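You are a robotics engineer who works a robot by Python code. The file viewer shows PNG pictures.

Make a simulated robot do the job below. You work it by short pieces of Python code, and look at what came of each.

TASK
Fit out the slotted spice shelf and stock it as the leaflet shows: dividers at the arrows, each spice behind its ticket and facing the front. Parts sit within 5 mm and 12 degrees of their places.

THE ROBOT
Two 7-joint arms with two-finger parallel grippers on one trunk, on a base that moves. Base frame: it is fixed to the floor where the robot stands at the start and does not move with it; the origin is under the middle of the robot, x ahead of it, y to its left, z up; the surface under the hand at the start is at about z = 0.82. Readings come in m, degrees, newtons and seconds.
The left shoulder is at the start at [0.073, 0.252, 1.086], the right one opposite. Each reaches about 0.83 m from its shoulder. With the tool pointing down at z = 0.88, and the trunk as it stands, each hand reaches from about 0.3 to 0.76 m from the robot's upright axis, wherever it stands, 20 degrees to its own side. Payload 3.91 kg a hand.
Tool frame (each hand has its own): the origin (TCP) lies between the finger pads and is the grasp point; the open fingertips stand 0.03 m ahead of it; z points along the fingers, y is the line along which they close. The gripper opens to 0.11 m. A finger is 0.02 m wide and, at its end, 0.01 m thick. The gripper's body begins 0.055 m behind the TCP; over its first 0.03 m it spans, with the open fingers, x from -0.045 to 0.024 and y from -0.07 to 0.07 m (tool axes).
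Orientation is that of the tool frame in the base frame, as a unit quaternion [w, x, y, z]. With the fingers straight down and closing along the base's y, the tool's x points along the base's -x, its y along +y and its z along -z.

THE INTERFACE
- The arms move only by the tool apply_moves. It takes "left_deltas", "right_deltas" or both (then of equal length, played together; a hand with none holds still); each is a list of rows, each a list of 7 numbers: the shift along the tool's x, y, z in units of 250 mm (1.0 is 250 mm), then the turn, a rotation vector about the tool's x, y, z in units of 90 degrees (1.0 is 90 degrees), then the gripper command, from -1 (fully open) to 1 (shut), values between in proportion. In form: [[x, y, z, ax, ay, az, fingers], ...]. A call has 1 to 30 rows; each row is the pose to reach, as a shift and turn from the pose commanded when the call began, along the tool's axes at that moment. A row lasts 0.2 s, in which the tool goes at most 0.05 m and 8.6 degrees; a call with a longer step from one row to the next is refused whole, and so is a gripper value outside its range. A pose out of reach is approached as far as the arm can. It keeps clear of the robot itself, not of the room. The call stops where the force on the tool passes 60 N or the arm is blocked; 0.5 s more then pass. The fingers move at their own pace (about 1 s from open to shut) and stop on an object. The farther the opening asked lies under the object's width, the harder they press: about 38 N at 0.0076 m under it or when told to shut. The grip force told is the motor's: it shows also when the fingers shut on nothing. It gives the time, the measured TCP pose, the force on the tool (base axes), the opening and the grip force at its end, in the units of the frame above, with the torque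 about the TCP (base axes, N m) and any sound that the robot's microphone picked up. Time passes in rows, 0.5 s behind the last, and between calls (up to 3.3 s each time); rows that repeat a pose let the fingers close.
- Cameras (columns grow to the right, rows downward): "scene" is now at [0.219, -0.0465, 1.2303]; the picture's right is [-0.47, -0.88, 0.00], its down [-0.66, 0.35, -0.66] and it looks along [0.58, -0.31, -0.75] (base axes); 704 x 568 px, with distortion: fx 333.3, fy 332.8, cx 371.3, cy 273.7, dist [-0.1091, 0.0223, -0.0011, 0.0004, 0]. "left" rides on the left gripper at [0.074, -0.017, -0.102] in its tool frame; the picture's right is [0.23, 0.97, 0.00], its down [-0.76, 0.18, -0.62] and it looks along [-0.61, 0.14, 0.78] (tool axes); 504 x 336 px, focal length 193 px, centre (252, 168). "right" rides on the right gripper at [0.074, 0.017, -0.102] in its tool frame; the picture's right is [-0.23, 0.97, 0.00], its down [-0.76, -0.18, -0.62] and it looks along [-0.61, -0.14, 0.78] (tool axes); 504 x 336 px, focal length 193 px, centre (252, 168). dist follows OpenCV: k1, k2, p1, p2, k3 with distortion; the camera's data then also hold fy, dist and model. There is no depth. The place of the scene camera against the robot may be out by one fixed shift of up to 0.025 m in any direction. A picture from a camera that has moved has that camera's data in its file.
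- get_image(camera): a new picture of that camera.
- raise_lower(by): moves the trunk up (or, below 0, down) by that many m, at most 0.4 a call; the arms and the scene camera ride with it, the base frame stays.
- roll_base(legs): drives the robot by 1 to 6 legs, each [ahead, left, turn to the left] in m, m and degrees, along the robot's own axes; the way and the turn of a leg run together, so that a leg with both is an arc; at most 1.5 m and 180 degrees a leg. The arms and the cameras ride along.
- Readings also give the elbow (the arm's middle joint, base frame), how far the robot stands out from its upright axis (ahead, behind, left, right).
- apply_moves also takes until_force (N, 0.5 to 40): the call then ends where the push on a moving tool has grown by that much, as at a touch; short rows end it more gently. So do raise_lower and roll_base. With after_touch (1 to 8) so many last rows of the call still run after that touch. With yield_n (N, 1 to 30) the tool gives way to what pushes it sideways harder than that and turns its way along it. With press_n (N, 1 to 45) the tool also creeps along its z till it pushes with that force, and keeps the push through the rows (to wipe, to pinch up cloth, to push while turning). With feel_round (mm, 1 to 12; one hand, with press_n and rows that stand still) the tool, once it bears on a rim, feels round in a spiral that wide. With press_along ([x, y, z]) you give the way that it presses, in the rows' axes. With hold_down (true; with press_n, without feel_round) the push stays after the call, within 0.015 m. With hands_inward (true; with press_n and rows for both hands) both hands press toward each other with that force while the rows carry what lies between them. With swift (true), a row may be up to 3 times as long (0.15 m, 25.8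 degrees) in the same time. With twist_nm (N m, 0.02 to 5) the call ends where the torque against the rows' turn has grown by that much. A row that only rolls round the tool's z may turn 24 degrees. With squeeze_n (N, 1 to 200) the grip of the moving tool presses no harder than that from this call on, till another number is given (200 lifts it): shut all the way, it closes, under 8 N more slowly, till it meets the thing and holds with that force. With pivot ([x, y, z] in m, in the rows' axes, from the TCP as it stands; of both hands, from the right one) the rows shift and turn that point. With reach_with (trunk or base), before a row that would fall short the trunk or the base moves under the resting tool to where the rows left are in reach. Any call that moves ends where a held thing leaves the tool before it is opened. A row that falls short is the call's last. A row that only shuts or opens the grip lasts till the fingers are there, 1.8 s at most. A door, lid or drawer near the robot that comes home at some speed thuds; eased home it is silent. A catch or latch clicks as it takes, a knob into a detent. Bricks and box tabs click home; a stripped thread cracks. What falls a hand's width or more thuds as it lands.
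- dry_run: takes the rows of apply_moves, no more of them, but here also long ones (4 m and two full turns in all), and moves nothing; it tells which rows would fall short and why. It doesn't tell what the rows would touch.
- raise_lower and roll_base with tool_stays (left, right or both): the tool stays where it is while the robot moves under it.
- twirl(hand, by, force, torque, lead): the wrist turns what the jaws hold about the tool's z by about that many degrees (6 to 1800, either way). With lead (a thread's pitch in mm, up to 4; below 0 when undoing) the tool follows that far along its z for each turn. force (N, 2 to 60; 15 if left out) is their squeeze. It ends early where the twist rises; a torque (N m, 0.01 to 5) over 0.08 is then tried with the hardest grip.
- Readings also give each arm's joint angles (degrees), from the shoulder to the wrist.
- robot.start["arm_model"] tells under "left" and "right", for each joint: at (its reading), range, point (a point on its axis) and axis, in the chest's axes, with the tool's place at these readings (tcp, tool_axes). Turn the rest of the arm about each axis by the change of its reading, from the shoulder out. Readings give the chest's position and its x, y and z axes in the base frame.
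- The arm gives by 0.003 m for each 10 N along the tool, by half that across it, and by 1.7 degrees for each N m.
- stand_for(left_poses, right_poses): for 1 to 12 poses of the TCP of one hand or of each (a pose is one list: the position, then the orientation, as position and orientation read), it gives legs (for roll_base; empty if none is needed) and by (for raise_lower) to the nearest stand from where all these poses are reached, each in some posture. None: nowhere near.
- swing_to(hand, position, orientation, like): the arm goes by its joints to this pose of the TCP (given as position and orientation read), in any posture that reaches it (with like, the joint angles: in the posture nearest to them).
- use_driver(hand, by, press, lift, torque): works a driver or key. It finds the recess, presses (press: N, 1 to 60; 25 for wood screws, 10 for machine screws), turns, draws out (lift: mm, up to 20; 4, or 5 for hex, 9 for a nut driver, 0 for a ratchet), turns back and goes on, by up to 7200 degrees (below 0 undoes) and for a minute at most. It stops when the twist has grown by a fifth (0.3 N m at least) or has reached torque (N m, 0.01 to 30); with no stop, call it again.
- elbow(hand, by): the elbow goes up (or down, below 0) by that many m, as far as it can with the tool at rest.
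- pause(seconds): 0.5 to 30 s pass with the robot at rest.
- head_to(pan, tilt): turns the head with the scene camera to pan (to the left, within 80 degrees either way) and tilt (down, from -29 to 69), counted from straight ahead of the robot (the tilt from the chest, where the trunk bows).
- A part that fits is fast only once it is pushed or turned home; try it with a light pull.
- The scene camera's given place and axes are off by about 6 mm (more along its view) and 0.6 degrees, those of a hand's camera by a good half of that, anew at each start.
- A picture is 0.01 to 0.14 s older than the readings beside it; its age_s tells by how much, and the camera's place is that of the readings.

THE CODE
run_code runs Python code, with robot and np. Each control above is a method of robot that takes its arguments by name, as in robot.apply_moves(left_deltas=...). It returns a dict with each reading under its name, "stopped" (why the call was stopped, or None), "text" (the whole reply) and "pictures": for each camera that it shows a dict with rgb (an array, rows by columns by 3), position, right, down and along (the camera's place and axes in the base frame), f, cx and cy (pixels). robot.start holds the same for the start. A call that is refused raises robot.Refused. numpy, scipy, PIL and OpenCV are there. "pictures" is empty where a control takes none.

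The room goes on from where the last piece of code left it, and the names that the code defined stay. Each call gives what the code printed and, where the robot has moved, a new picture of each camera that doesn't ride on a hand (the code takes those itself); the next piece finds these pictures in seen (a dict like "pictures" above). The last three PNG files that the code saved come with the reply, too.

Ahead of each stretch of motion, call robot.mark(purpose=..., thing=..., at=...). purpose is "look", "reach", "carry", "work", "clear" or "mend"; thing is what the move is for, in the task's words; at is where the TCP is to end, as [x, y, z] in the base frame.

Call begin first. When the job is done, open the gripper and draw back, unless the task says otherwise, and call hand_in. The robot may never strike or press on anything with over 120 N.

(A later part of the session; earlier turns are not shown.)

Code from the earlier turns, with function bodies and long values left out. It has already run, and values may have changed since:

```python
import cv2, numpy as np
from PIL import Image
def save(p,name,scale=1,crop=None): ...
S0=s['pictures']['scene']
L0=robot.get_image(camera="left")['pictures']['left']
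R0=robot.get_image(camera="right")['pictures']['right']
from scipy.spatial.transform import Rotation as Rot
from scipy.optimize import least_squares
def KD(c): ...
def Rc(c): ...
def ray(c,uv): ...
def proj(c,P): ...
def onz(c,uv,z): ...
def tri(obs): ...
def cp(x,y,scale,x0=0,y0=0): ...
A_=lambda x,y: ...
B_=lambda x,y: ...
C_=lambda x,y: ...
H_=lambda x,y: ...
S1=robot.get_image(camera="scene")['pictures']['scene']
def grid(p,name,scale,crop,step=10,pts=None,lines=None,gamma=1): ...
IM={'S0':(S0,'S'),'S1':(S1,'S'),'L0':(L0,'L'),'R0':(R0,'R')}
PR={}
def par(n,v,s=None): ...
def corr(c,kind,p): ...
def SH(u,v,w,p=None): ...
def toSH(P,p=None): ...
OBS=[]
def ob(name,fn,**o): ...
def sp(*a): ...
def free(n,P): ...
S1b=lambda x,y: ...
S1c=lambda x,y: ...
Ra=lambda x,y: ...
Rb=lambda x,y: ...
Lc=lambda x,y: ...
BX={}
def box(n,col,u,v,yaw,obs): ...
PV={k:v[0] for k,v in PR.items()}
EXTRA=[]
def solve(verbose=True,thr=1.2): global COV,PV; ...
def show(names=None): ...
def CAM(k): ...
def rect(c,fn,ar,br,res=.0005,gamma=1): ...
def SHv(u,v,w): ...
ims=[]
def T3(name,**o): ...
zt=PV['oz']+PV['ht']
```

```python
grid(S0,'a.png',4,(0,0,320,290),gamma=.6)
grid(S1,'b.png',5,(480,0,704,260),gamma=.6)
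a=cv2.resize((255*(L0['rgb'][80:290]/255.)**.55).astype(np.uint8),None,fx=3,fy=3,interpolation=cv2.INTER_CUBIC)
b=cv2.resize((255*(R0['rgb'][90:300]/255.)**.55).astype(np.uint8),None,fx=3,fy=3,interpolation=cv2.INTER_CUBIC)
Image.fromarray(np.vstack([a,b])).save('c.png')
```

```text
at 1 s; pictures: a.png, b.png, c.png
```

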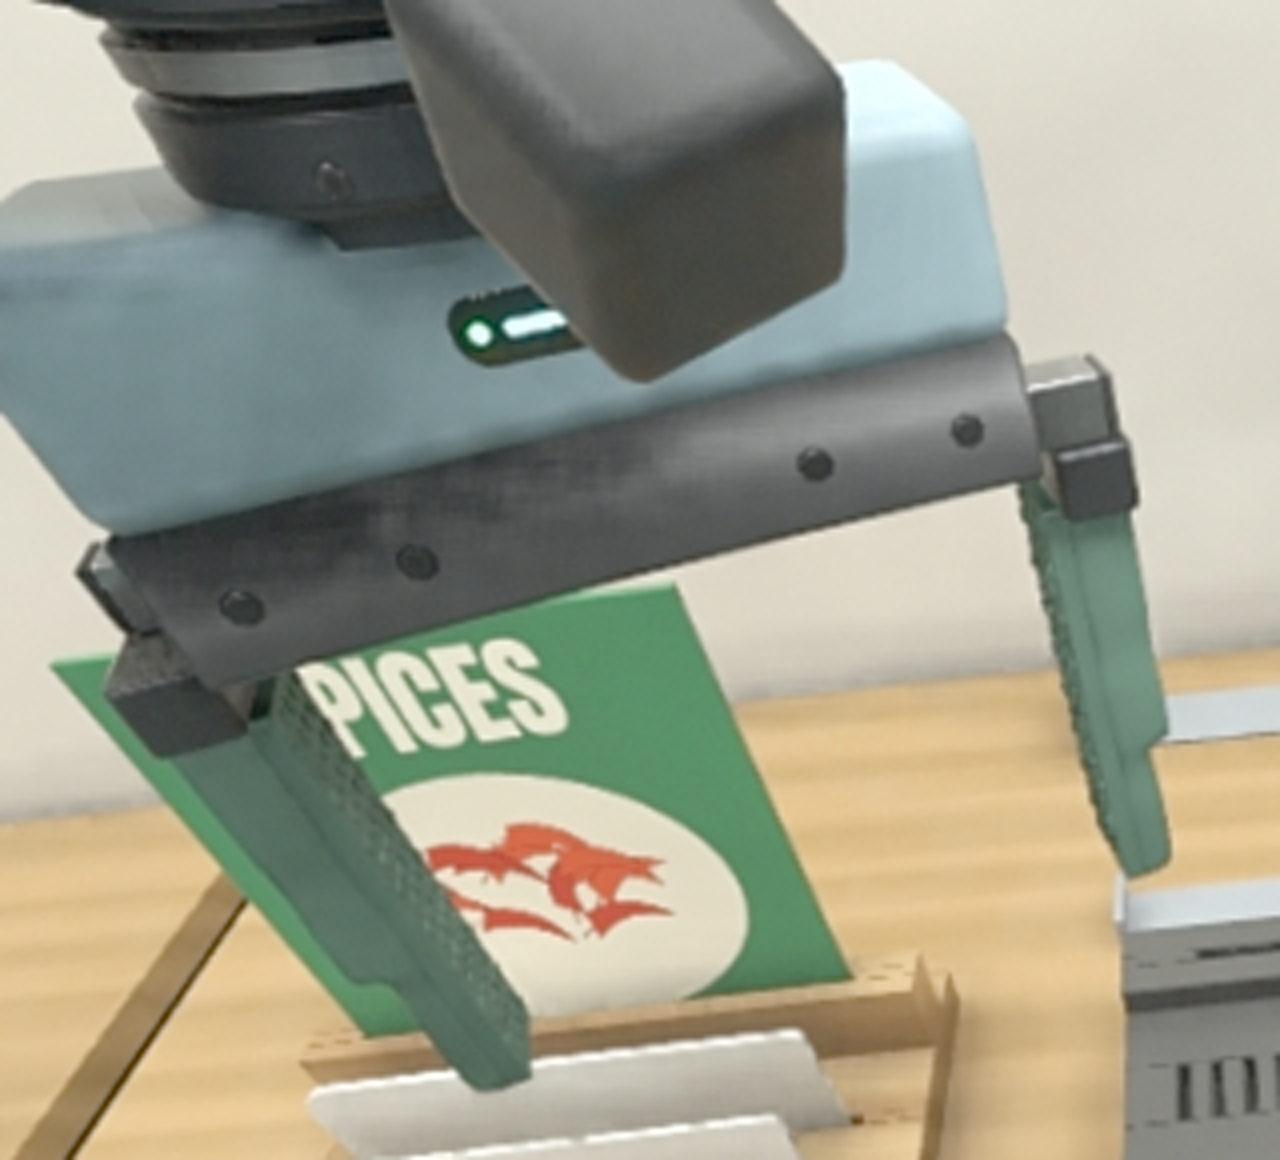

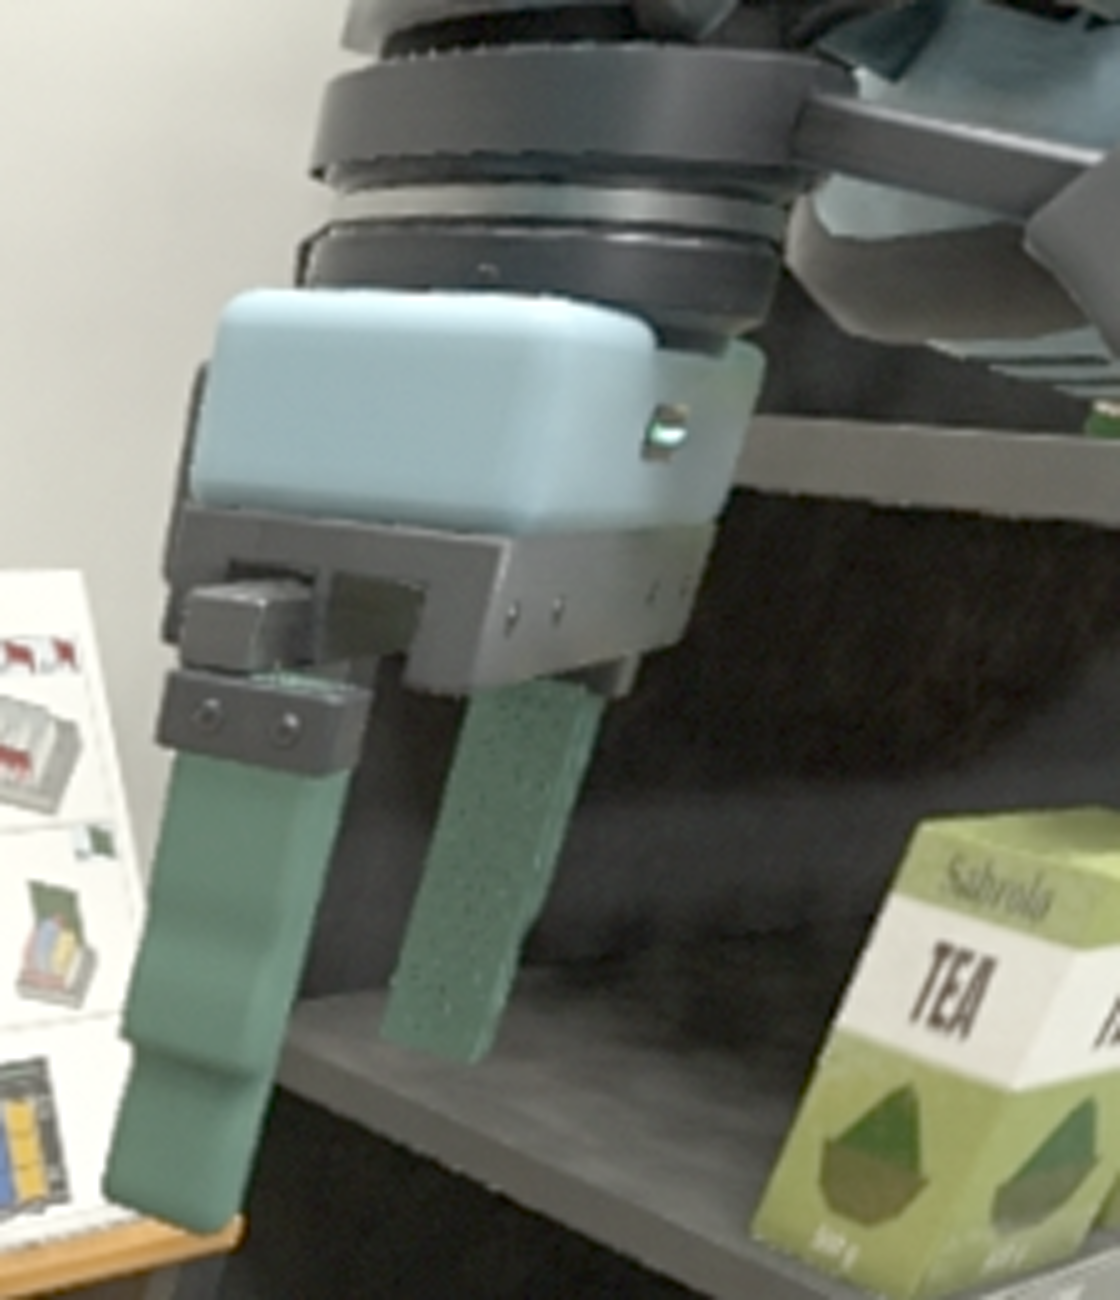

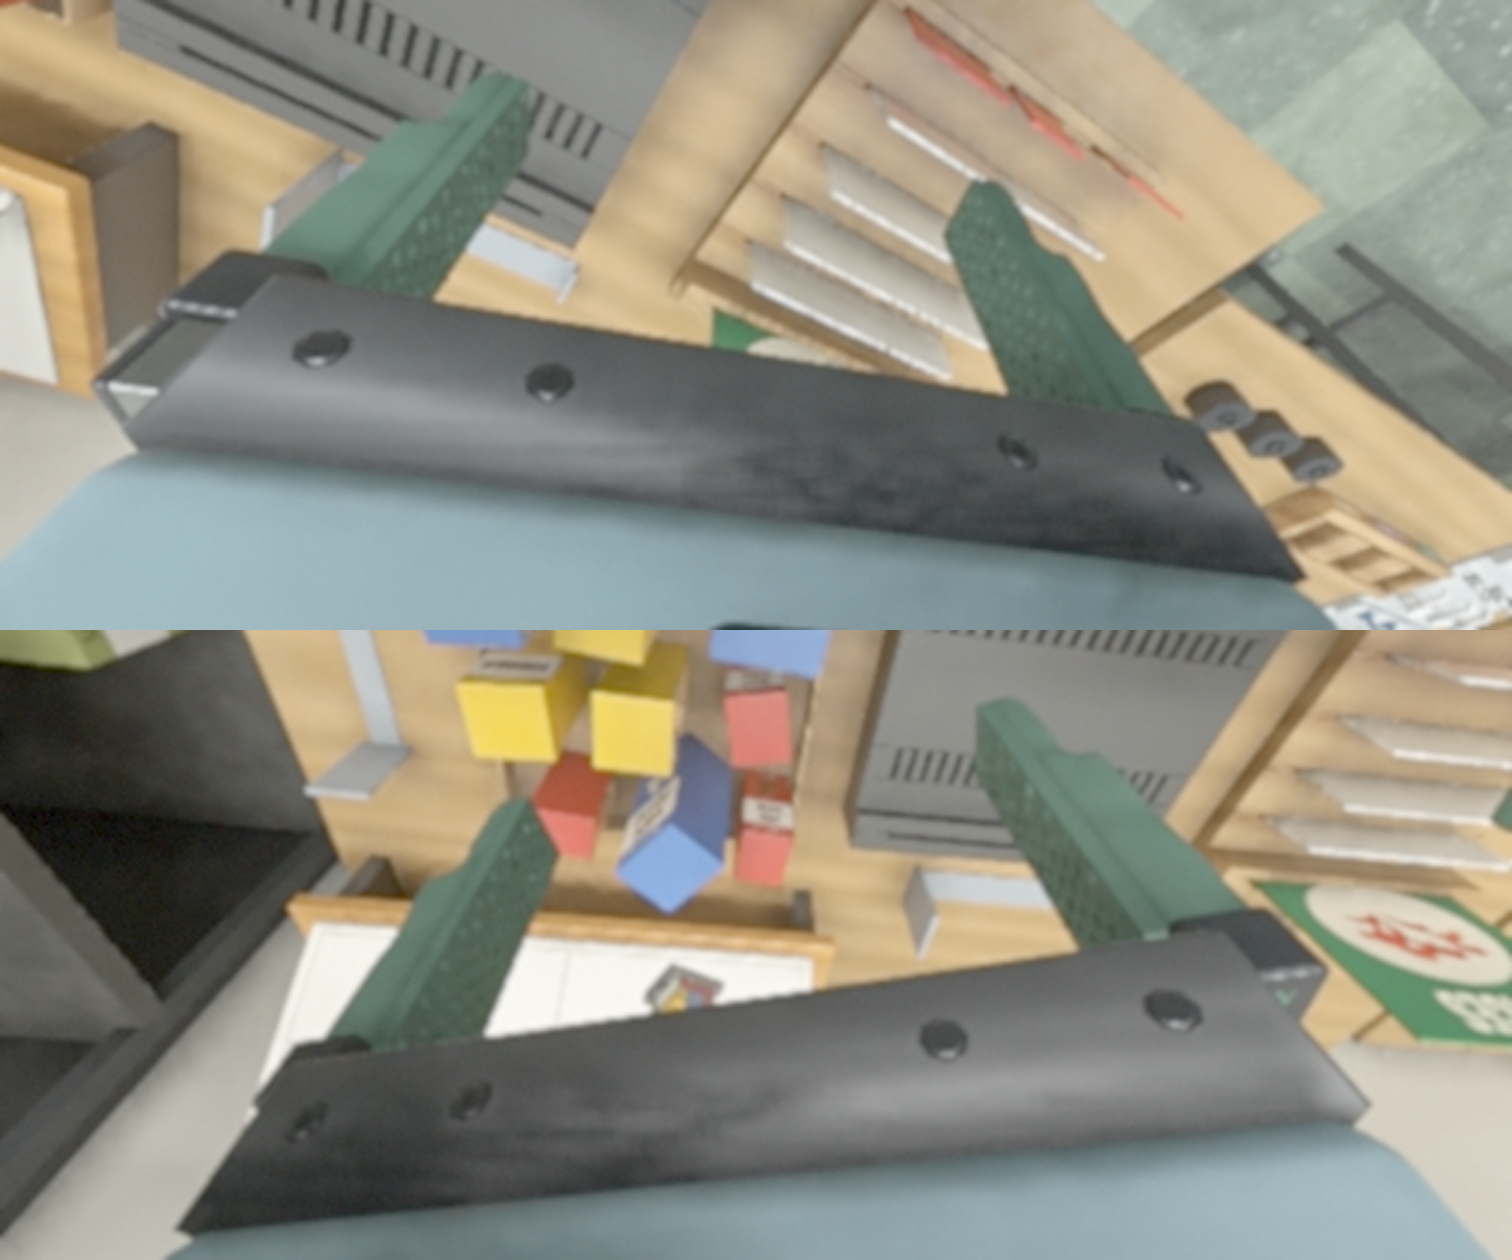

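```python
def Q2R(q): return Rot.from_quat([q[1],q[2],q[3],q[0]]).as_matrix()
def R2Q(R): q=Rot.from_matrix(R).as_quat(); return [q[3],q[0],q[1],q[2]]
def pose(r,h): return np.array(r[h+'_position'],float),Q2R(r[h+'_orientation'])
st=robot.start
for h,c in (('left',L0),('right',R0)):
    p,R=pose(st,h); print(h,st[h+'_position'],st[h+'_orientation'],(c['position']-p)@R, R.T@Rc(c))
pL,RL=pose(st,'left'); pR,RR=pose(st,'right')
def tp(P,R,*a): return lambda p:P+R@np.array([eval(x,{},p) if isinstance(x,str) else x for x in a])
for n,v in dict(gx=.022,gz=-.064,ga=.028,gb=.05,gry=.06,grx=.02,grz=-.055,gtx=.024,gtz=-.075).items(): par(n,v)
Sg=lambda x,y:cp(x,y,4); S1g=lambda x,y:cp(x,y,5,480,0); Lg=lambda x,y:cp(x,y,3,0,80); Rg=lambda x,y:cp(x,y-630,3,0,90)
ob('ls1',tp(pL,RL,'gx','gb','gz'),S0=Sg(241,607),L0=Lg(1181,475))
ob('ls2',tp(pL,RL,'gx','ga','gz'),S0=Sg(417,562),L0=Lg(1017,451))
ob('ls3',tp(pL,RL,'gx','-ga','gz'),S0=Sg(815,464),L0=Lg(550,383),S1=cp(169,613,2))
ob('ls4',tp(pL,RL,'gx','-gb','gz'),S0=Sg(967,430),L0=Lg(322,349),S1=cp(249,585,2))
ob('rs1',tp(pR,RR,'gx','gb','gz'),S1=S1g(511,616),R0=Rg(1172,1011))
ob('rs2',tp(pR,RR,'gx','ga','gz'),S1=S1g(558,608),R0=Rg(944,1039))
ob('rs3',tp(pR,RR,'gx','-ga','gz'),S1=S1g(653,593),R0=Rg(471,1100))
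ob('rs4',tp(pR,RR,'gx','-gb','gz'),S1=S1g(685,587),R0=Rg(307,1121))
ob('lr+',tp(pL,RL,'grx','gry','grz'),S0=Sg(212,690),L0=Lg(1195,425))
ob('lr-',tp(pL,RL,'grx','-gry','grz'),S0=Sg(1040,476),L0=Lg(279,276))
ob('rr+',tp(pR,RR,'grx','gry','grz'),S1=S1g(470,695),R0=Rg(1221,929))
ob('rr-',tp(pR,RR,'grx','-gry','grz'),S1=S1g(682,641),R0=Rg(292,1065))
ob('lt+',tp(pL,RL,'gtx','gry','gtz'),S0=Sg(107,541),L0=Lg(1305,577))
ob('lt-',tp(pL,RL,'gtx','-gry','gtz'),S0=Sg(1012,336),L0=Lg(124,430))
ob('rt+',tp(pR,RR,'gtx','gry','gtz'),S1=S1g(505,543),R0=Rg(1370,1104))
ob('rt-',tp(pR,RR,'gtx','-gry','gtz'),S1=S1g(717,523),R0=Rg(177,1228))
solve(); show()
for h,k,(P,R) in (('left','L0',(pL,RL)),('right','R0',(pR,RR))):
    print(h,[np.round(proj(CAM(k),P+R@np.array([x,y,.03])),1) for y in (-.055,.055) for x in (.01,-.01)])
print(Lg(530,85),Lg(527,160),Lg(972,183),Lg(946,237),Rg(528,800),Rg(559,853),Rg(977,710),Rg(977,780))
```

```text
left [0.4298, -0.0325, 1.0954] [0.0, 0.0, 1.0, 0.0] [ 0.0723 -0.0169 -0.103 ] [[ 0.2274 -0.7613 -0.6072]
 [ 0.9738  0.1781  0.1413]
 [ 0.0005 -0.6234  0.7819]]
right [0.3072, -0.3939, 1.1749] [0.0, 0.001, 1.0, 0.001] [ 0.0734  0.0172 -0.1001] [[-0.2252 -0.7616 -0.6077]
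 [ 0.9743 -0.1746 -0.1423]
 [ 0.0022 -0.6241  0.7813]]
rms 0.44236788284213313
FL L0 [0.0592 2.8536]
BR R0 [-0.6782  1.0316]
B32 R0 [ 0.3843 -1.2101]
Y21 S0 [ 1.4087 -0.6107]
R10 R0 [0.6709 1.9764]
R32 S0 [-1.6952  0.0896]
rr+ S1 [-0.8531 -1.5336]
rr+ R0 [-1.2138  0.5868]
lt+ S0 [-0.3106  1.4495]
lt- S0 [0.4156 1.232 ]
rt+ S1 [ 0.0577 -1.1989]
Sbx=-12.8(2.9); Stx=1.7(3.9); Srx=-0.39d(0.09); Ltx=0.9(0.4); Lrx=-0.19d(0.13); Rtx=0.5(0.4); Rrx=0.04d(0.08); Sby=-4.1(3.2); Sty=-3.7(2.6); Sry=0.35d(0.06); Lty=1.3(1.8); Lry=0.07d(0.08); Rty=-1.0(1.9); Rry=0.49d(0.09); Sbz=3.7(3.7); Stz=2.6(2.2); Srz=-0.38d(0.04); Ltz=0.6(1.8); Lrz=-0.15d(0.06); Rtz=-0.3(1.8); Rrz=-0.29d(0.06); ox=395.8(2.0); oy=-37.4(0.4); oz=868.7(2.0); th=-18.83d(0.07); W=260.6(0.7); D=241.4(1.0); hr=11.0(0.8); vr=207.4(0.9); ht=-47.1(0.9); u0=21.1(0.3); pitch=12.1(0.0); f0=44.3(0.4); f1=62.1(0.5); b0=149.5(0.6); b1=177.2(0.7); gv=16.9(0.4); gu0=13.7(0.4); gu1=246.7(0.7); sv=224.2(0.9); su0=28.9(0.6); su1=232.4(0.8); rku=-86.3(1.0); rkv=-8.9(0.7); rkw=-32.3(1.6); tflu=309.8(1.0); tflv=-10.4(0.7); tflw=-22.0(1.7); tfru=553.7(2.0); tfrv=-11.6(0.9); tfrw=-17.1(2.4); rW=39.3(0.4); rD=49.9(0.5); rH=48.1(0.8); yW=51.5(0.4); yD=49.9(0.4); yH=64.4(0.7); bW=59.1(0.3); bD=49.1(0.3); bH=94.7(0.7); B1u=354.4(0.7); B1v=40.6(0.5); B1a=-3.61d(0.37); B2u=511.1(0.9); B2v=40.8(0.6); B2a=94.37d(0.40); B3u=404.2(0.8); B3v=212.1(0.7); B3a=50.03d(0.50); Y1u=449.5(0.9); Y1v=53.9(0.5); Y1a=-95.62d(0.44); Y2u=432.6(0.9); Y2v=128.9(0.6); Y2a=-91.76d(0.53); Y3u=511.2(1.1); Y3v=128.8(0.7); Y3a=2.33d(0.52); R1u=336.9(0.8); R1v=232.7(0.9); R1a=-4.36d(0.67); R2u=352.6(0.8); R2v=124.5(0.7); R2a=10.82d(0.61); R3u=492.6(1.2); R3v=225.3(0.9); R3a=84.18d(0.78); gx=22.8(1.8); gz=-66.1(1.8); ga=1.45d(0.01); gb=46.2(0.1); gry=55.2(0.2); grx=22.3(1.9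); grz=-57.1(1.8); gtx=22.2(1.9); gtz=-76.2(1.8)
left [array([177.8, 105.1]), array([177.9, 130.1]), array([322.1, 136.9]), array([311.4, 157.2])]
right [array([178.3, 143. ]), array([188.9, 163. ]), array([323.2, 113.7]), array([323. , 138.1])]
(176.33333333333334, 108.0) (175.33333333333334, 133.0) (323.6666666666667, 140.66666666666666) (315.0, 158.66666666666669) (175.66666666666666, 146.33333333333334) (186.0, 164.0) (325.3333333333333, 116.33333333333333) (325.3333333333333, 139.66666666666666)
at 1 s; pictures: none, as the robot has not moved
```

```python
STATE=robot.start
def upd(r):
    global STATE
    if 'left_position' in r: STATE=r
    return r
def cur(h): return pose(STATE,h)
R_DOWN=np.diag([-1.,1,-1])
def Rz(d): return Rot.from_euler('z',d,degrees=True).as_matrix()
def Ry(d): return Rot.from_euler('y',d,degrees=True).as_matrix()
def Rx(d): return Rot.from_euler('x',d,degrees=True).as_matrix()
def TR(yaw,tilt=0,lean=0):
    # yaw in the shelf frame (0: camera on the robot's side); tilt>0: fingers swing toward the camera's side
    return Rz(np.degrees(PV['th'])+yaw)@R_DOWN@Rx(lean)@Ry(tilt)
def P_(u,v,w): return SH(u/1000,v/1000,w/1000)
def S_(P): return np.round(toSH(P)*1000,1)
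def G(gap): return float(np.clip(1-2*gap/110.,-1,1))
GRIP={'left':-1.,'right':-1.}
def plan(h,wps,v=.04,w=7.5,blend=.6,start=None,ease=True):
    p0,R0_=start or cur(h); pts=[(p0,R0_,GRIP[h])]
    for x in wps: pts.append((np.array(x[0],float),x[1] if x[1] is not None else pts[-1][1],G(x[2]) if len(x)>2 and x[2] is not None else pts[-1][2]))
    Ps=[p0];Rs=[R0_];Gs=[GRIP[h]];dt=.05
    for i,(a,b) in enumerate(zip(pts[:-1],pts[1:])):
        rv=Rot.from_matrix(a[1].T@b[1]).as_rotvec()
        vv=wps[i][3] if len(wps[i])>3 else v
        T=max(np.linalg.norm(b[0]-a[0])/vv,np.degrees(np.linalg.norm(rv))/w,.3); n=int(np.ceil(T/dt))
        for k in range(1,n+1):
            s=k/n; Ps.append(a[0]+s*(b[0]-a[0])); Rs.append(a[1]@Rot.from_rotvec(s*rv).as_matrix()); Gs.append(a[2]+s*(b[2]-a[2]))
    q=Rot.from_matrix(np.array(Rs)).as_quat()
    for i in range(1,len(q)):
        if q[i]@q[i-1]<0: q[i]=-q[i]
    X=np.c_[np.array(Ps),q,Gs]; m=max(1,int(blend/dt))
    X=np.vstack([np.repeat(X[:1],2*m,0),X,np.repeat(X[-1:],2*m,0)])
    X=np.stack([np.convolve(X[:,j],np.ones(2*m+1)/(2*m+1),'valid') for j in range(8)],1)
    n=int(np.ceil((len(X)-1)*dt)); idx=np.round(np.linspace(0,len(X)-1,n+1)).astype(int)[1:]
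    return [(x[:3],Rot.from_quat(x[3:7]).as_matrix(),float(np.clip(x[7],-1,1))) for x in X[idx]]
def rows(base,path):
    p0,R0_=base
    return [[*map(float,R0_.T@(p-p0)/.25),*map(float,Rot.from_matrix(R0_.T@R).as_rotvec()/(np.pi/2)),g] for p,R,g in path]
def rep(h,r=None):
    r=r or STATE; p,R=pose(r,h)
    E=Rot.from_matrix(Rz(np.degrees(PV['th'])).T@R@R_DOWN.T).as_euler('ZXY',degrees=True)
    F=Rz(np.degrees(PV['th'])-90).T
    print(h,'t',r['t'],'uvw',S_(p),'yaw/x/y',np.round(E,2),'gap',r[h+'_finger_gap'],'grip',r[h+'_grasp_force'],'F',np.round(F@np.array(r[h+'_ft_force']),1),'T',np.round(F@np.array(r[h+'_ft_torque']),2),'q',r[h+'_joint angles'],'stopped',r['stopped'])
    ex=[l for l in r['text'].split('\n') if not l.startswith(('t:','left_','right_','trunk tr','robot x','stands','chest','head'))]
    if ex: print('   ',ex)
def go(h,wps,v=.04,w=7.5,blend=.6,quiet=False,**kw):
    path=plan(h,wps,v,w,blend)
    nc=int(np.ceil(len(path)/30)); sz=int(np.ceil(len(path)/nc))
    for i in range(0,len(path),sz):
        ch=path[i:i+sz]
        r=upd(robot.apply_moves(**{h+'_deltas':rows(cur(h),ch)},**kw)); GRIP[h]=ch[-1][2]
        if r['stopped']: break
    if not quiet: rep(h)
    return r
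def grip(h,gap,**kw):
    GRIP[h]=G(gap); r=upd(robot.apply_moves(**{h+'_deltas':[[0,0,0,0,0,0,GRIP[h]]]},**kw)); rep(h); return r
def dry(h,wps):
    r=robot.dry_run(**{h+'_deltas':rows(cur(h),[(np.array(x[0]),x[1],GRIP[h]) for x in wps])}); print(r['text']); return r
POSE={}
def snap(name,cam):
    c=robot.get_image(camera=cam)['pictures'][cam]; IM[name]=(c,cam[0].upper()); POSE[name]={h:cur(h) for h in('left','right')}; return c
dry('left',[(P_(-208,50,100),TR(90)),(P_(-208,50,25),TR(90)),(P_(-208,50,140),TR(90)),(P_(214,113,120),TR(180)),(P_(214,113,55),TR(180)),(P_(214,113,140),TR(180)),(P_(-208,150,120),TR(90)),(P_(-208,150,25),TR(90))])
dry('left',[(P_(-208,50,100),TR(90)),(P_(-310,195,60),TR(90,55)),(P_(-295,195,8),TR(90,55)),(P_(-295,195,50),TR(90,55)),(P_(-250,100,100),TR(110,55)),(P_(34,27,90),TR(180,55)),(P_(34,27,40),TR(180,55))])
robot.mark(purpose="look",thing="dividers and shelf",at=[0.4298,-0.0325,1.0954])
upd(robot.head_to(pan=-8,tilt=52))
S2=snap('S2','scene')
```

```text
left hand would fall short: row 4, 5, 6, 7 (row 4: the arm would meet the robot's body; short by 0.145 m and 31.0 degrees; another posture of the arm reaches the last pose; with reach_with the robot looks for a place from which the rows are in reach)
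left hand would fall short: row 2, 3, 4 (row 2: the arm is stretched; short by 0.017 m and 5.0 degrees; another posture of the arm reaches the last pose; with reach_with the robot looks for a place from which the rows are in reach)
at 3 s; pictures: scene
```

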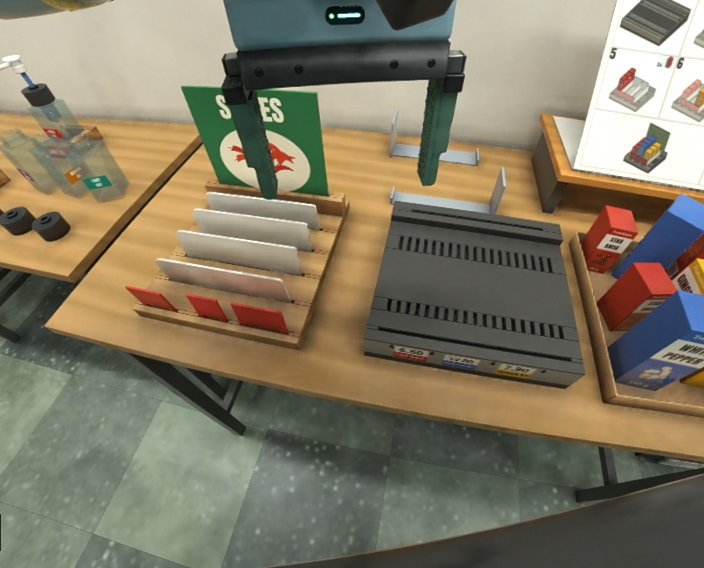

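```python
AM=robot.start['arm_model']
def chest(r=None):
    r=r or STATE; return np.array(r['chest position']),np.array(r['chest axes']).T
print(chest())
def fk(h,q,ch=None):
    m=AM[h]; R=np.eye(3); t=np.zeros(3); pts=[]
    for i in range(7):
        a=np.array(m['axis'][i]); p=np.array(m['point'][i]); pts.append(R@p+t)
        Ri=Rot.from_rotvec(a/np.linalg.norm(a)*np.radians(q[i]-m['at'][i])).as_matrix()
        t=R@(p-Ri@p)+t; R=R@Ri
    cp_,cR=ch or chest()
    return cp_+cR@(R@np.array(m['tcp'])+t),cR@R@np.array(m['tool_axes']).T,np.array([cp_+cR@x for x in pts])
for h in ('left','right'):
    p,R,pts=fk(h,STATE[h+'_joint angles']); print(p,R.round(2).tolist()); print(pts, np.linalg.norm(pts[5]-pts[1]),np.linalg.norm(pts[3]-pts[1]),np.linalg.norm(pts[5]-pts[3]))
print('robot at',S_([0,0,0]))
for uv in [(250,566),(400,548),(550,518),(700,480)]: print([onz(CAM('S2'),uv,z).round(2) for z in (0.3,1.0,1.1)])
def PQ(p,R): return [*map(float,p),*map(float,R2Q(R))]
def sf(**k):
    r=robot.stand_for(**{h+'_poses':[PQ(*x) for x in v] for h,v in k.items()}); print(r['text'])
LD=[(P_(-208,50,25),TR(90)),(P_(214,113,120),TR(180)),(P_(214,113,55),TR(180)),(P_(-208,150,25),TR(90)),(P_(-295,195,8),TR(90,55)),(P_(34,27,40),TR(180,55)),(P_(-210,241,170),TR(90)),(P_(130,224,230),TR(90))]
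sf(left=LD)
sf(left=[(P_(-35,480,20),TR(180))])
sf(right=[(P_(-35,480,20),TR(180))])
sf(right=[(P_(172,320,20),TR(180))])
sf(right=[(P_(660,218,20),TR(90))])
grid(S2,'a.png',5,(115,75,375,360))
grid(S2,'b.png',5,(355,95,600,395))
```

```text
(array([0.0564, 0.001 , 1.0958]), array([[ 0.8595,  0.    ,  0.5112],
       [ 0.    ,  1.    ,  0.    ],
       [-0.5112,  0.    ,  0.8595]]))
[ 0.4311 -0.0318  1.0953] [[-1.0, 0.0, -0.0], [0.0, 1.0, -0.0], [0.0, -0.0, -1.0]]
[[ 0.0736  0.183   1.0856]
 [ 0.0736  0.253   1.0856]
 [ 0.1694  0.2628  1.1119]
 [ 0.3934  0.2569  1.1825]
 [ 0.4251  0.1669  1.2206]
 [ 0.4313 -0.0316  1.2853]
 [ 0.4312 -0.0316  1.2303]] 0.4988252104248237 0.3342025659608382 0.30864951555333875
[ 0.3077 -0.3917  1.1735] [[-1.0, -0.0, -0.0], [-0.0, 1.0, -0.0], [0.0, -0.0, -1.0]]
[[ 0.0736 -0.181   1.0856]
 [ 0.0736 -0.251   1.0856]
 [ 0.0662 -0.3418  1.1264]
 [ 0.0726 -0.5478  1.2389]
 [ 0.1536 -0.5127  1.2916]
 [ 0.3078 -0.3916  1.3636]
 [ 0.3077 -0.3916  1.3086]] 0.38974459581067517 0.33409574111516277 0.3086558177779585
robot at [  92.4 -386.6 -868.7]
[array([0.15, 0.25, 0.3 ]), array([0.2 , 0.05, 1.  ]), array([0.21, 0.02, 1.1 ])]
[array([ 0.14, -0.08,  0.3 ]), array([ 0.2 , -0.03,  1.  ]), array([ 0.21, -0.03,  1.1 ])]
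[array([ 0.14, -0.45,  0.3 ]), array([ 0.2 , -0.12,  1.  ]), array([ 0.21, -0.08,  1.1 ])]
[array([ 0.13, -0.88,  0.3 ]), array([ 0.2 , -0.23,  1.  ]), array([ 0.21, -0.14,  1.1 ])]
legs: [[0.075, 0.0, 0.0], [0.0, 0.0, -30.0]]
by: 0.1
legs: [[0.225, -0.075, 0.0], [0.0, 0.0, -30.0]]
by: 0.0
legs: [[0.225, 0.075, 0.0], [0.0, 0.0, 15.0]]
by: 0.0
legs: [[0.075, 0.0, 0.0]]
by: 0.0
legs: [[0.0, -0.075, 0.0]]
by: 0.0
at 3 s; pictures: scene, a.png, b.png
```

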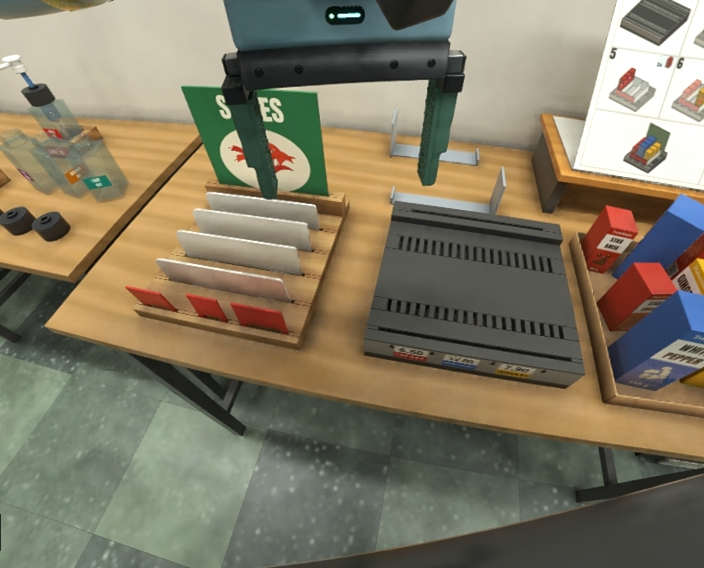

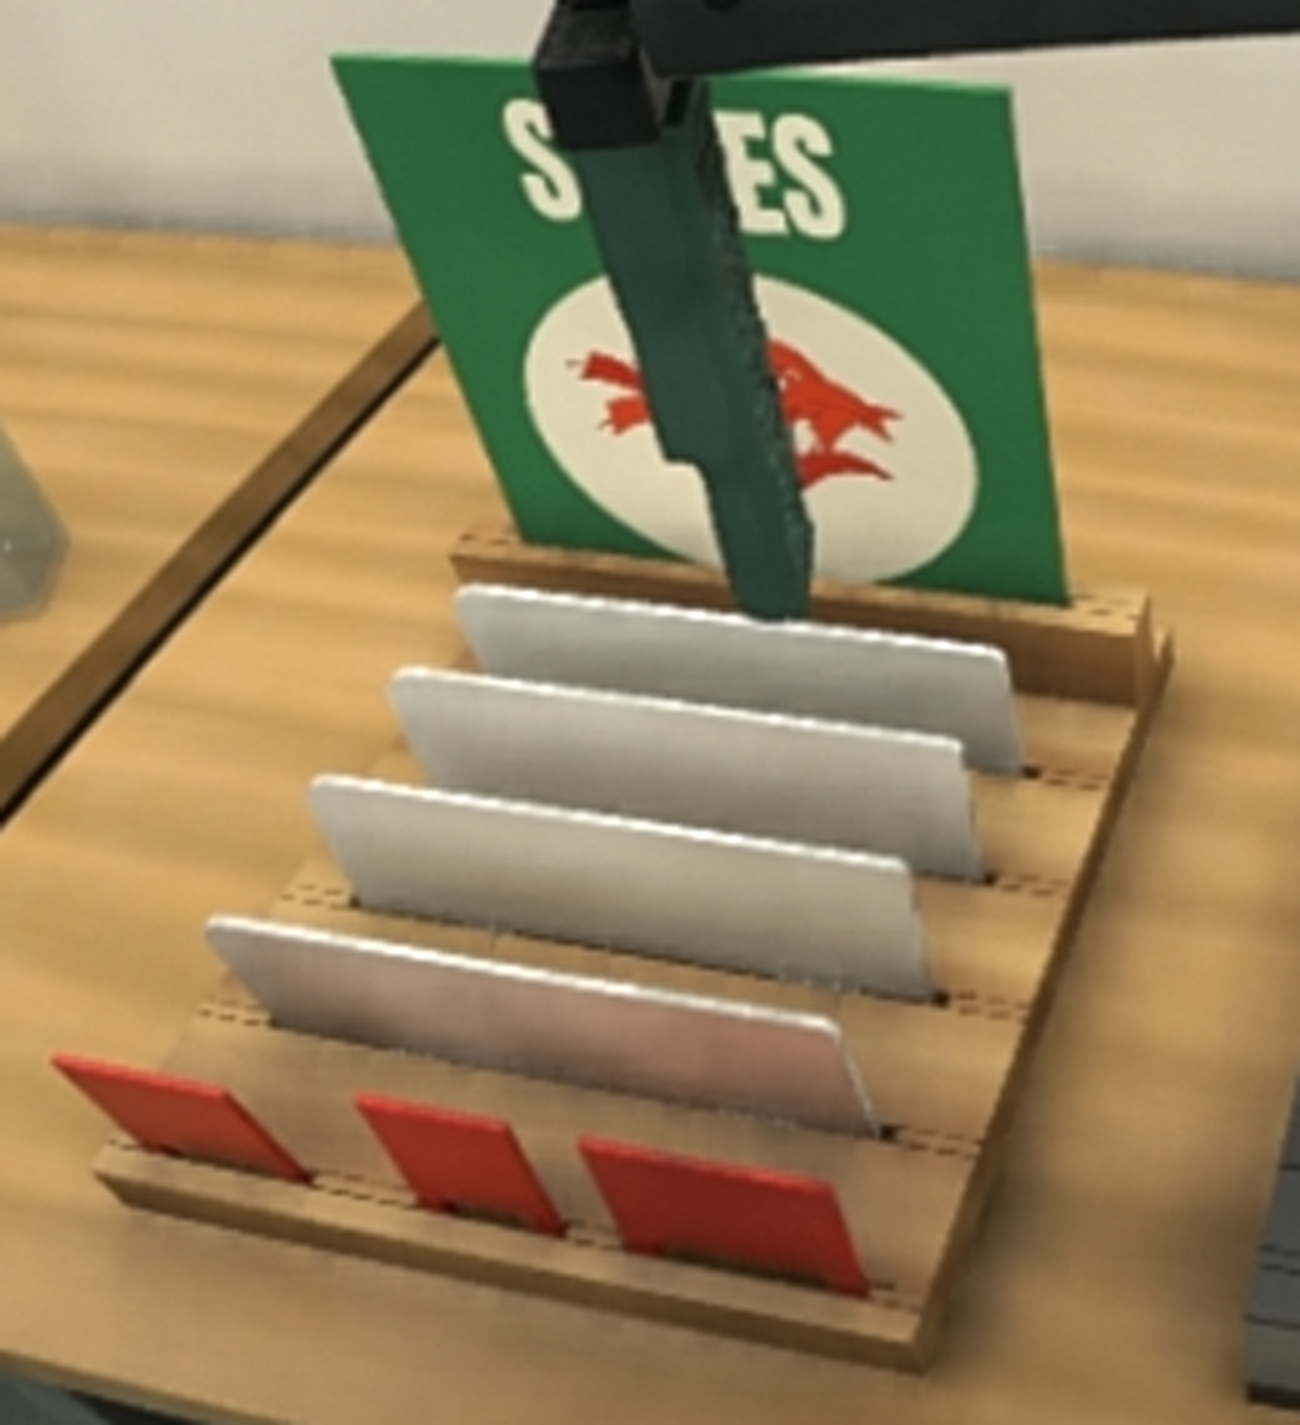

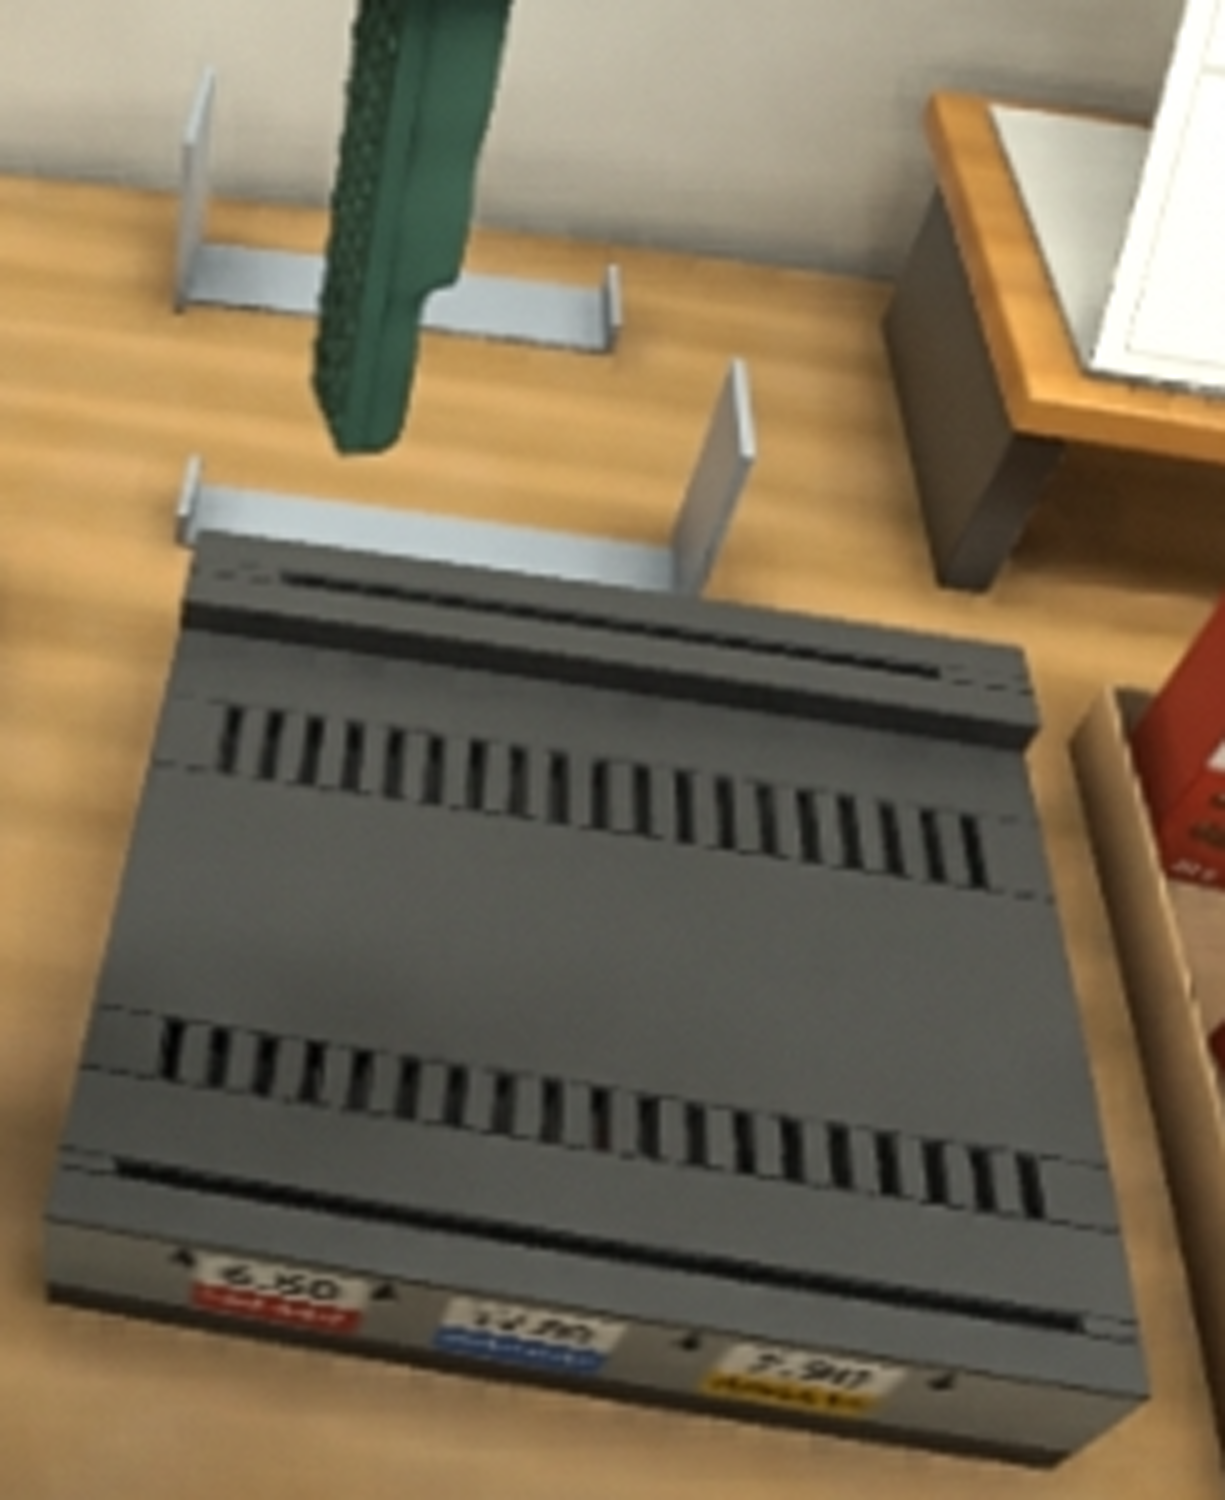

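```python
S2a=lambda x,y:cp(x,y,5,115,75); S2b=lambda x,y:cp(x,y,5,355,95)
def getfn(n): return [o[1] for o in OBS if o[0]==n][0]
def ob2(k,f,**o):
    for n,xy in o.items(): ob(n,getfn(n),**{k:f(*xy)})
ob2('S2',S2b,FL=(46,1216),FR=(1150,1397),FLb=(47,1299),FRb=(1054,1468),BR=(1022,650),BL=(202,531),RR=(1040,725),RL=(183,599),f0a=(169,1079),f0b=(175,1019),f18a=(1037,1218),f18b=(1027,1155),b0a=(226,773),b0b=(236,705),b18a=(982,888),b18b=(969,816),g0=(115,1167),g1=(1083,1325),s0=(281,577),s1=(939,672))
ob2('S2',S2a,rackFR=(917,1345))
OBS[:]=[o for o in OBS if not(o[0]=='FL' and o[2]=='L0')]
solve(); show(['ox','oy','oz','th','W','D','ht','u0','pitch','f0','f1','b0','b1','gv','vr'])
def onw(k,uv,w): return S_(onz(CAM(k),uv,PV['oz']+w/1000))
def onv(k,uv,v):
    c=CAM(k); a=toSH(c['position']); d=toSH(c['position']+ray(c,uv))-a; return np.round((a+d*(v/1000-a[1])/d[1])*1000,1)
def onu(k,uv,u):
    c=CAM(k); a=toSH(c['position']); d=toSH(c['position']+ray(c,uv))-a; return np.round((a+d*(u/1000-a[0])/d[0])*1000,1)
for i,(a,b) in enumerate([((266,1020),(895,1134)),((350,901),(947,999)),(None,(996,879)),(None,(1041,774))]):
    print('slot',i+1,a and onw('S2',S2a(*a),-32),onw('S2',S2a(*b),-32))
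print('rack',onw('S2',S2a(92,1166),-32),onw('S2',S2a(917,1345),-32))
for i,(a,b) in enumerate([((205,920),(836,1020)),((308,778),(907,862)),((389,671),(964,740)),((453,588),(1004,650))]):
    print('top',i+1,onw('S2',S2a(*a),22.5),onw('S2',S2a(*b),22.5))
print('plates',[onv('S2',S2a(*x),5) for x in [(51,1058),(224,1087),(356,1098),(506,1121),(580,1140),(829,1179)]],[onw('S2',S2a(*x),-32) for x in [(142,1149),(311,1182),(420,1206),(564,1233),(628,1248),(869,1293)]])
print('sign',[onv('S2',S2a(*x),241) for x in [(330,56),(1013,88),(523,540),(1069,604)]])
print('TB',[onw('S2',S2b(*x),-47) for x in [(178,312),(607,353),(201,245),(603,288)]],[onw('S2',S2b(*x),29.5) for x in [(188,143),(210,70)]],[onw('S1',S1b(*x),29.5) for x in [(68,160),(78,75)]])
print('TA',[onw('S2',S2b(*x),29.5) for x in [(749,455),(738,361)]],[onw('S2',S2b(*x),-47) for x in [(183,547),(200,486),(675,550)]])
print('TA',onw('S2',S2b(194,457),-30),onw('S2',S2b(181,515),-30),'TB lip',onw('S2',S2b(612,266),-30),onw('S2',S2b(615,322),-30))
T3('riser FL top',S2=S2b(1012,402),S1=S1b(893,137),S0=A_(842,110),L0=Lg(90,181))
T3('leaflet BL',S2=S2b(1088,370),S1=S1b(935,93),S0=A_(888,72))
print('riser foot',onw('S2',S2b(941,586),-47),onw('S2',S2b(884,322),-47))
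print('table edge',onw('S2',(46,327),-47),onw('S2',(600,440),-47),'back',onw('S2',S2b(100,185),-47))
print('floor',[S_(onz(CAM('S2'),x,0.02)) for x in [(243,432),(580,497),(612,480)]])
```

```text
rms 0.4196530381274798
BR R0 [-0.6793  1.0147]
B32 R0 [ 0.2572 -1.1963]
Y21 S0 [ 1.5275 -0.6594]
R10 R0 [0.6036 2.0278]
R32 S0 [-1.6561  0.0649]
rr+ S1 [-0.6503 -1.8516]
rr+ R0 [-1.2295  0.5087]
lt+ S0 [-0.3871  1.4274]
lt- S0 [0.5007 1.2005]
rt+ S1 [ 0.2102 -1.3614]
ox=397.2(2.0); oy=-37.4(0.3); oz=869.2(2.0); th=-18.91d(0.07); W=260.8(0.7); D=241.2(0.9); ht=-47.4(0.7); u0=21.3(0.3); pitch=12.1(0.0); f0=43.9(0.4); f1=61.8(0.4); b0=149.3(0.6); b1=177.0(0.6); gv=16.5(0.3); vr=207.4(0.8)
slot 1 [-315.2   51.   -32. ] [-111.4   51.6  -32. ]
slot 2 [-314.2   99.9  -32. ] [-111.8  100.3  -32. ]
slot 3 None [-111.5  149.   -32. ]
slot 4 None [-110.7  196.8  -32. ]
rack [-338.7   -7.7  -32. ] [-84.8  -9.  -32. ]
top 1 [-303.1   46.8   22.5] [-116.3   49.6   22.5]
top 2 [-304.   102.7   22.5] [-116.2  104.8   22.5]
top 3 [-304.2  150.4   22.5] [-115.7  153.9   22.5]
top 4 [-304.3  191.6   22.5] [-116.   194.4   22.5]
plates [array([-337.4,    5. ,    4.4]), array([-277.8,    5. ,    8.2]), array([-232.8,    5. ,   16.6]), array([-188.2,    5. ,   19.9]), array([-168.6,    5. ,   17.5]), array([-101.9,    5. ,   21.5])] [array([-326.9,    0.9,  -32. ]), array([-269.8,    1.9,  -32. ]), array([-234.4,    1.6,  -32. ]), array([-190.2,    2.4,  -32. ]), array([-170.8,    1.9,  -32. ]), array([-101.9,    2.7,  -32. ])]
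sign [array([-312.8,  241. ,  172.8]), array([-110. ,  241. ,  173.8]), array([-311.4,  241. ,    4. ]), array([-110.1,  241. ,    4.3])]
TB [array([-36.9, 453.4, -47. ]), array([146.8, 463.9, -47. ]), array([-35.1, 509.5, -47. ]), array([145.8, 515.4, -47. ])] [array([-37. , 455.3,  29.5]), array([-37.4, 520.7,  29.5])] [array([-35.9, 454.2,  29.5]), array([-36. , 521.5,  29.5])]
TA [array([172.5, 295.3,  29.5]), array([172.4, 349.4,  29.5])] [array([-11.2, 300.3, -47. ]), array([-10.3, 337.1, -47. ]), array([170.8, 338.2, -47. ])]
TA [-12.9 332.2 -30. ] [-12.4 297.6 -30. ] TB lip [145.6 505.4 -30. ] [146. 461. -30.]
riser FL top [258.7 320.6  46. ] [ 0.6167 -0.3861  0.9152] [[1.5, 1.0], [-1.4, 1.2], [-0.8, 2.0], [-4.0, 2.5]]
leaflet BL [285.  343.5  49. ] [ 0.6299 -0.4183  0.9182] [[0.0, 0.3], [-0.8, -0.5], [0.7, 0.4]]
riser foot [271.9 340.5 -47. ] [271.8 520.2 -47. ]
table edge [-471.9  -62.   -47. ] [295.9 -59.1 -47. ] back [-89.7 552.8 -47. ]
floor [array([-430.2,  -21.5, -849.2]), array([ 703. ,  -18.6, -849.2]), array([ 821.2,   47.1, -849.2])]
at 3 s; pictures: none, as the robot has not moved
```

```python
robot.mark(purpose="reach",thing="first divider",at=[0.43,-0.03,1.195])
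r=upd(robot.raise_lower(by=0.1)); print(r['text'])
S3=snap('S3','scene'); L3=snap('L3','left'); R3=snap('R3','right')
print(S3['position'],S3['along'])
```

```text
t: 4.4
left_position: [0.4317, -0.0332, 1.1952]
left_orientation: [-0.002, 0.0, 1.0, 0.0]
left_ft_force: [0.4, -0.4, -0.3]
left_ft_torque: [0.01, 0.01, -0.02]
left_finger_gap: 0.1101
left_grasp_force: 0.0
left_joint angles: [122.3, 3.9, -70.2, 83.9, -79.8, 111.4, -96.0]
left_elbow: [0.3746, 0.2428, 1.2677]
right_position: [0.3084, -0.3922, 1.2726]
right_orientation: [0.0, 0.001, 1.0, 0.001]
right_ft_force: [-1.0, -0.2, 1.1]
right_ft_torque: [-0.03, 0.01, 0.01]
right_finger_gap: 0.1097
right_grasp_force: 0.1
right_joint angles: [23.6, 115.3, 32.5, 113.5, -50.7, 108.2, -143.1]
right_elbow: [0.0666, -0.5446, 1.3468]
trunk travel left (down, up): [-0.45, 0.064]
robot x, y, heading: [-0.0008, 0.0006, -0.0]
stands out: [0.481, 0.28, 0.318, 0.625]
chest position: [0.0297, 0.0001, 1.1984]
chest axes: [[0.9349, 0.0001, -0.3548], [-0.0001, 1.0, 0.0002], [0.3548, -0.0001, 0.9349]]
head pan, tilt: [-7.9, 52.0]
[ 0.1788 -0.0132  1.3379] [ 0.6096 -0.0849 -0.7881]
at 4 s; pictures: scene
```

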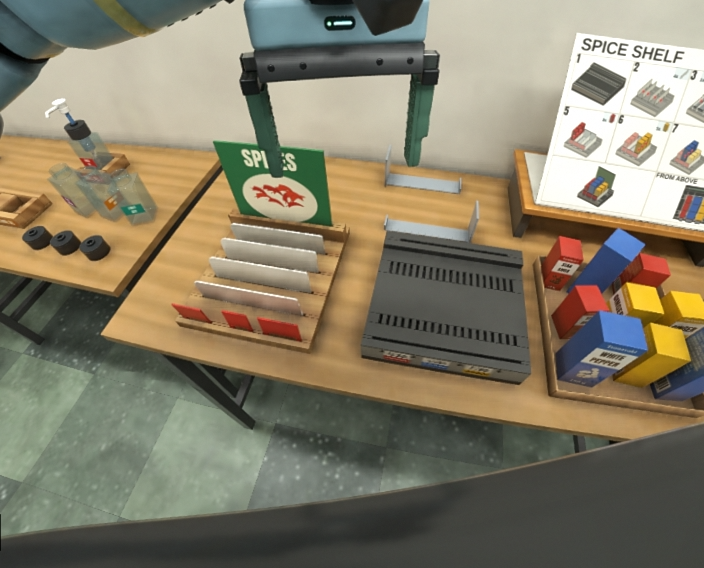

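```python
def basepose(r=None):
    x,y,a=(r or STATE)['robot x, y, heading']; return np.array([x,y,0.]),Rz(a)
def standT(u,v,hd):
    p=P_(u,v,0); p[2]=0; return p,Rz(np.degrees(PV['th'])+hd)
def emu(stand,poses):
    p0,R0_=basepose(); p1,R1=standT(*stand)
    return [(p0+R0_@R1.T@(p-p1),R0_@R1.T@R) for p,R in poses]
def reach(stand,h,poses):
    p0,R0_=basepose(); sh=fk(h,STATE[h+'_joint angles'])[2][1]; out=[]
    for p,R in emu(stand,poses):
        r=robot.stand_for(**{h+'_poses':[PQ(p,R)]})
        ok=(r.get('legs')==[] and abs(r.get('by') or 0)<1e-6)
        out.append(f"{np.linalg.norm(p-.19*R[:,2]-sh)*1000:.0f}{'' if ok else '!'}")
    return out
LD=[(P_(-210,51,25),TR(90)),(P_(-210,149,25),TR(90)),(P_(214,113,110),TR(180)),(P_(214,113,55),TR(180)),(P_(-295,197,8),TR(90,55)),(P_(34,27,40),TR(180,55)),(P_(-136,2,20),TR(90)),(P_(-300,2,20),TR(90)),(P_(184,17,50),TR(90)),(P_(-210,241,170),TR(90)),(P_(130,224,260),TR(90))]
LT=[(P_(-37,488,25),TR(180)),(P_(-37,488,25),TR(180,30)),(P_(172,322,25),TR(180)),(P_(184,175,75),TR(270)),(P_(118,175,75),TR(90))]
RT=[(P_(172,322,25),TR(180)),(P_(660,218,25),TR(90)),(P_(58,175,75),TR(90)),(P_(58,145,100),TR(180)),(P_(337,233,50),TR(176)),(P_(493,225,50),TR(264)),(P_(511,41,95),TR(274)),(P_(450,54,65),TR(85))]
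import time
for s in [(92,-340,0),(92,-310,0),(92,-310,-10),(92,-280,-5),(120,-280,-10),(110,-260,-15),(130,-260,-25)]:
    print(s,'LD',reach(s,'left',LD),'LT',reach(s,'left',LT),'RT',reach(s,'right',RT))
```

```text
(92, -340, 0) LD ['362', '456', '551!', '555!', '604!', '306', '314', '344', '469', '536!', '604!'] LT ['796!', '707!', '705!', '582!', '545!'] RT ['646!', '608!', '550!', '523!', '530!', '543!', '373', '367']
(92, -310, 0) LD ['334', '427', '529!', '534!', '580!', '291', '287', '318', '449', '506', '579!'] LT ['766!', '678!', '679!', '558!', '520!'] RT ['617!', '583!', '525!', '498!', '501', '515', '347', '339']
(92, -310, -10) LD ['296', '387', '490', '496', '554!', '266', '247!', '290', '414', '465', '537!'] LT ['722!', '635!', '636!', '517', '477'] RT ['661!', '618!', '565!', '537!', '545!', '556!', '384', '379']
(92, -280, -5) LD ['287', '378', '490', '495', '543!', '268', '240!', '280', '415', '455', '534!'] LT ['715!', '628!', '632!', '515', '474'] RT ['611!', '575!', '520', '493!', '493', '506', '338', '330']
(120, -280, -10) LD ['277', '365', '449', '456', '548!', '239!', '221!', '285', '375', '440', '498'] LT ['689!', '601!', '597!', '476', '437'] RT ['641!', '579!', '555!', '529!', '517', '520!', '345', '344']
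(110, -260, -15) LD ['243!', '328', '424', '431', '520!', '233!', '188!', '259', '355', '400', '466'] LT ['650!', '563!', '563!', '447', '405'] RT ['640!', '586!', '551!', '524!', '518', '525!', '352', '349']
(130, -260, -25) LD ['234!', '309', '367', '374', '525!', '207!', '169!', '273', '301', '376', '413'] LT ['608!', '521!', '509', '390', '349'] RT ['685!', '618!', '595!', '568!', '563!', '565!', '388', '388']
at 4 s; pictures: scene
```

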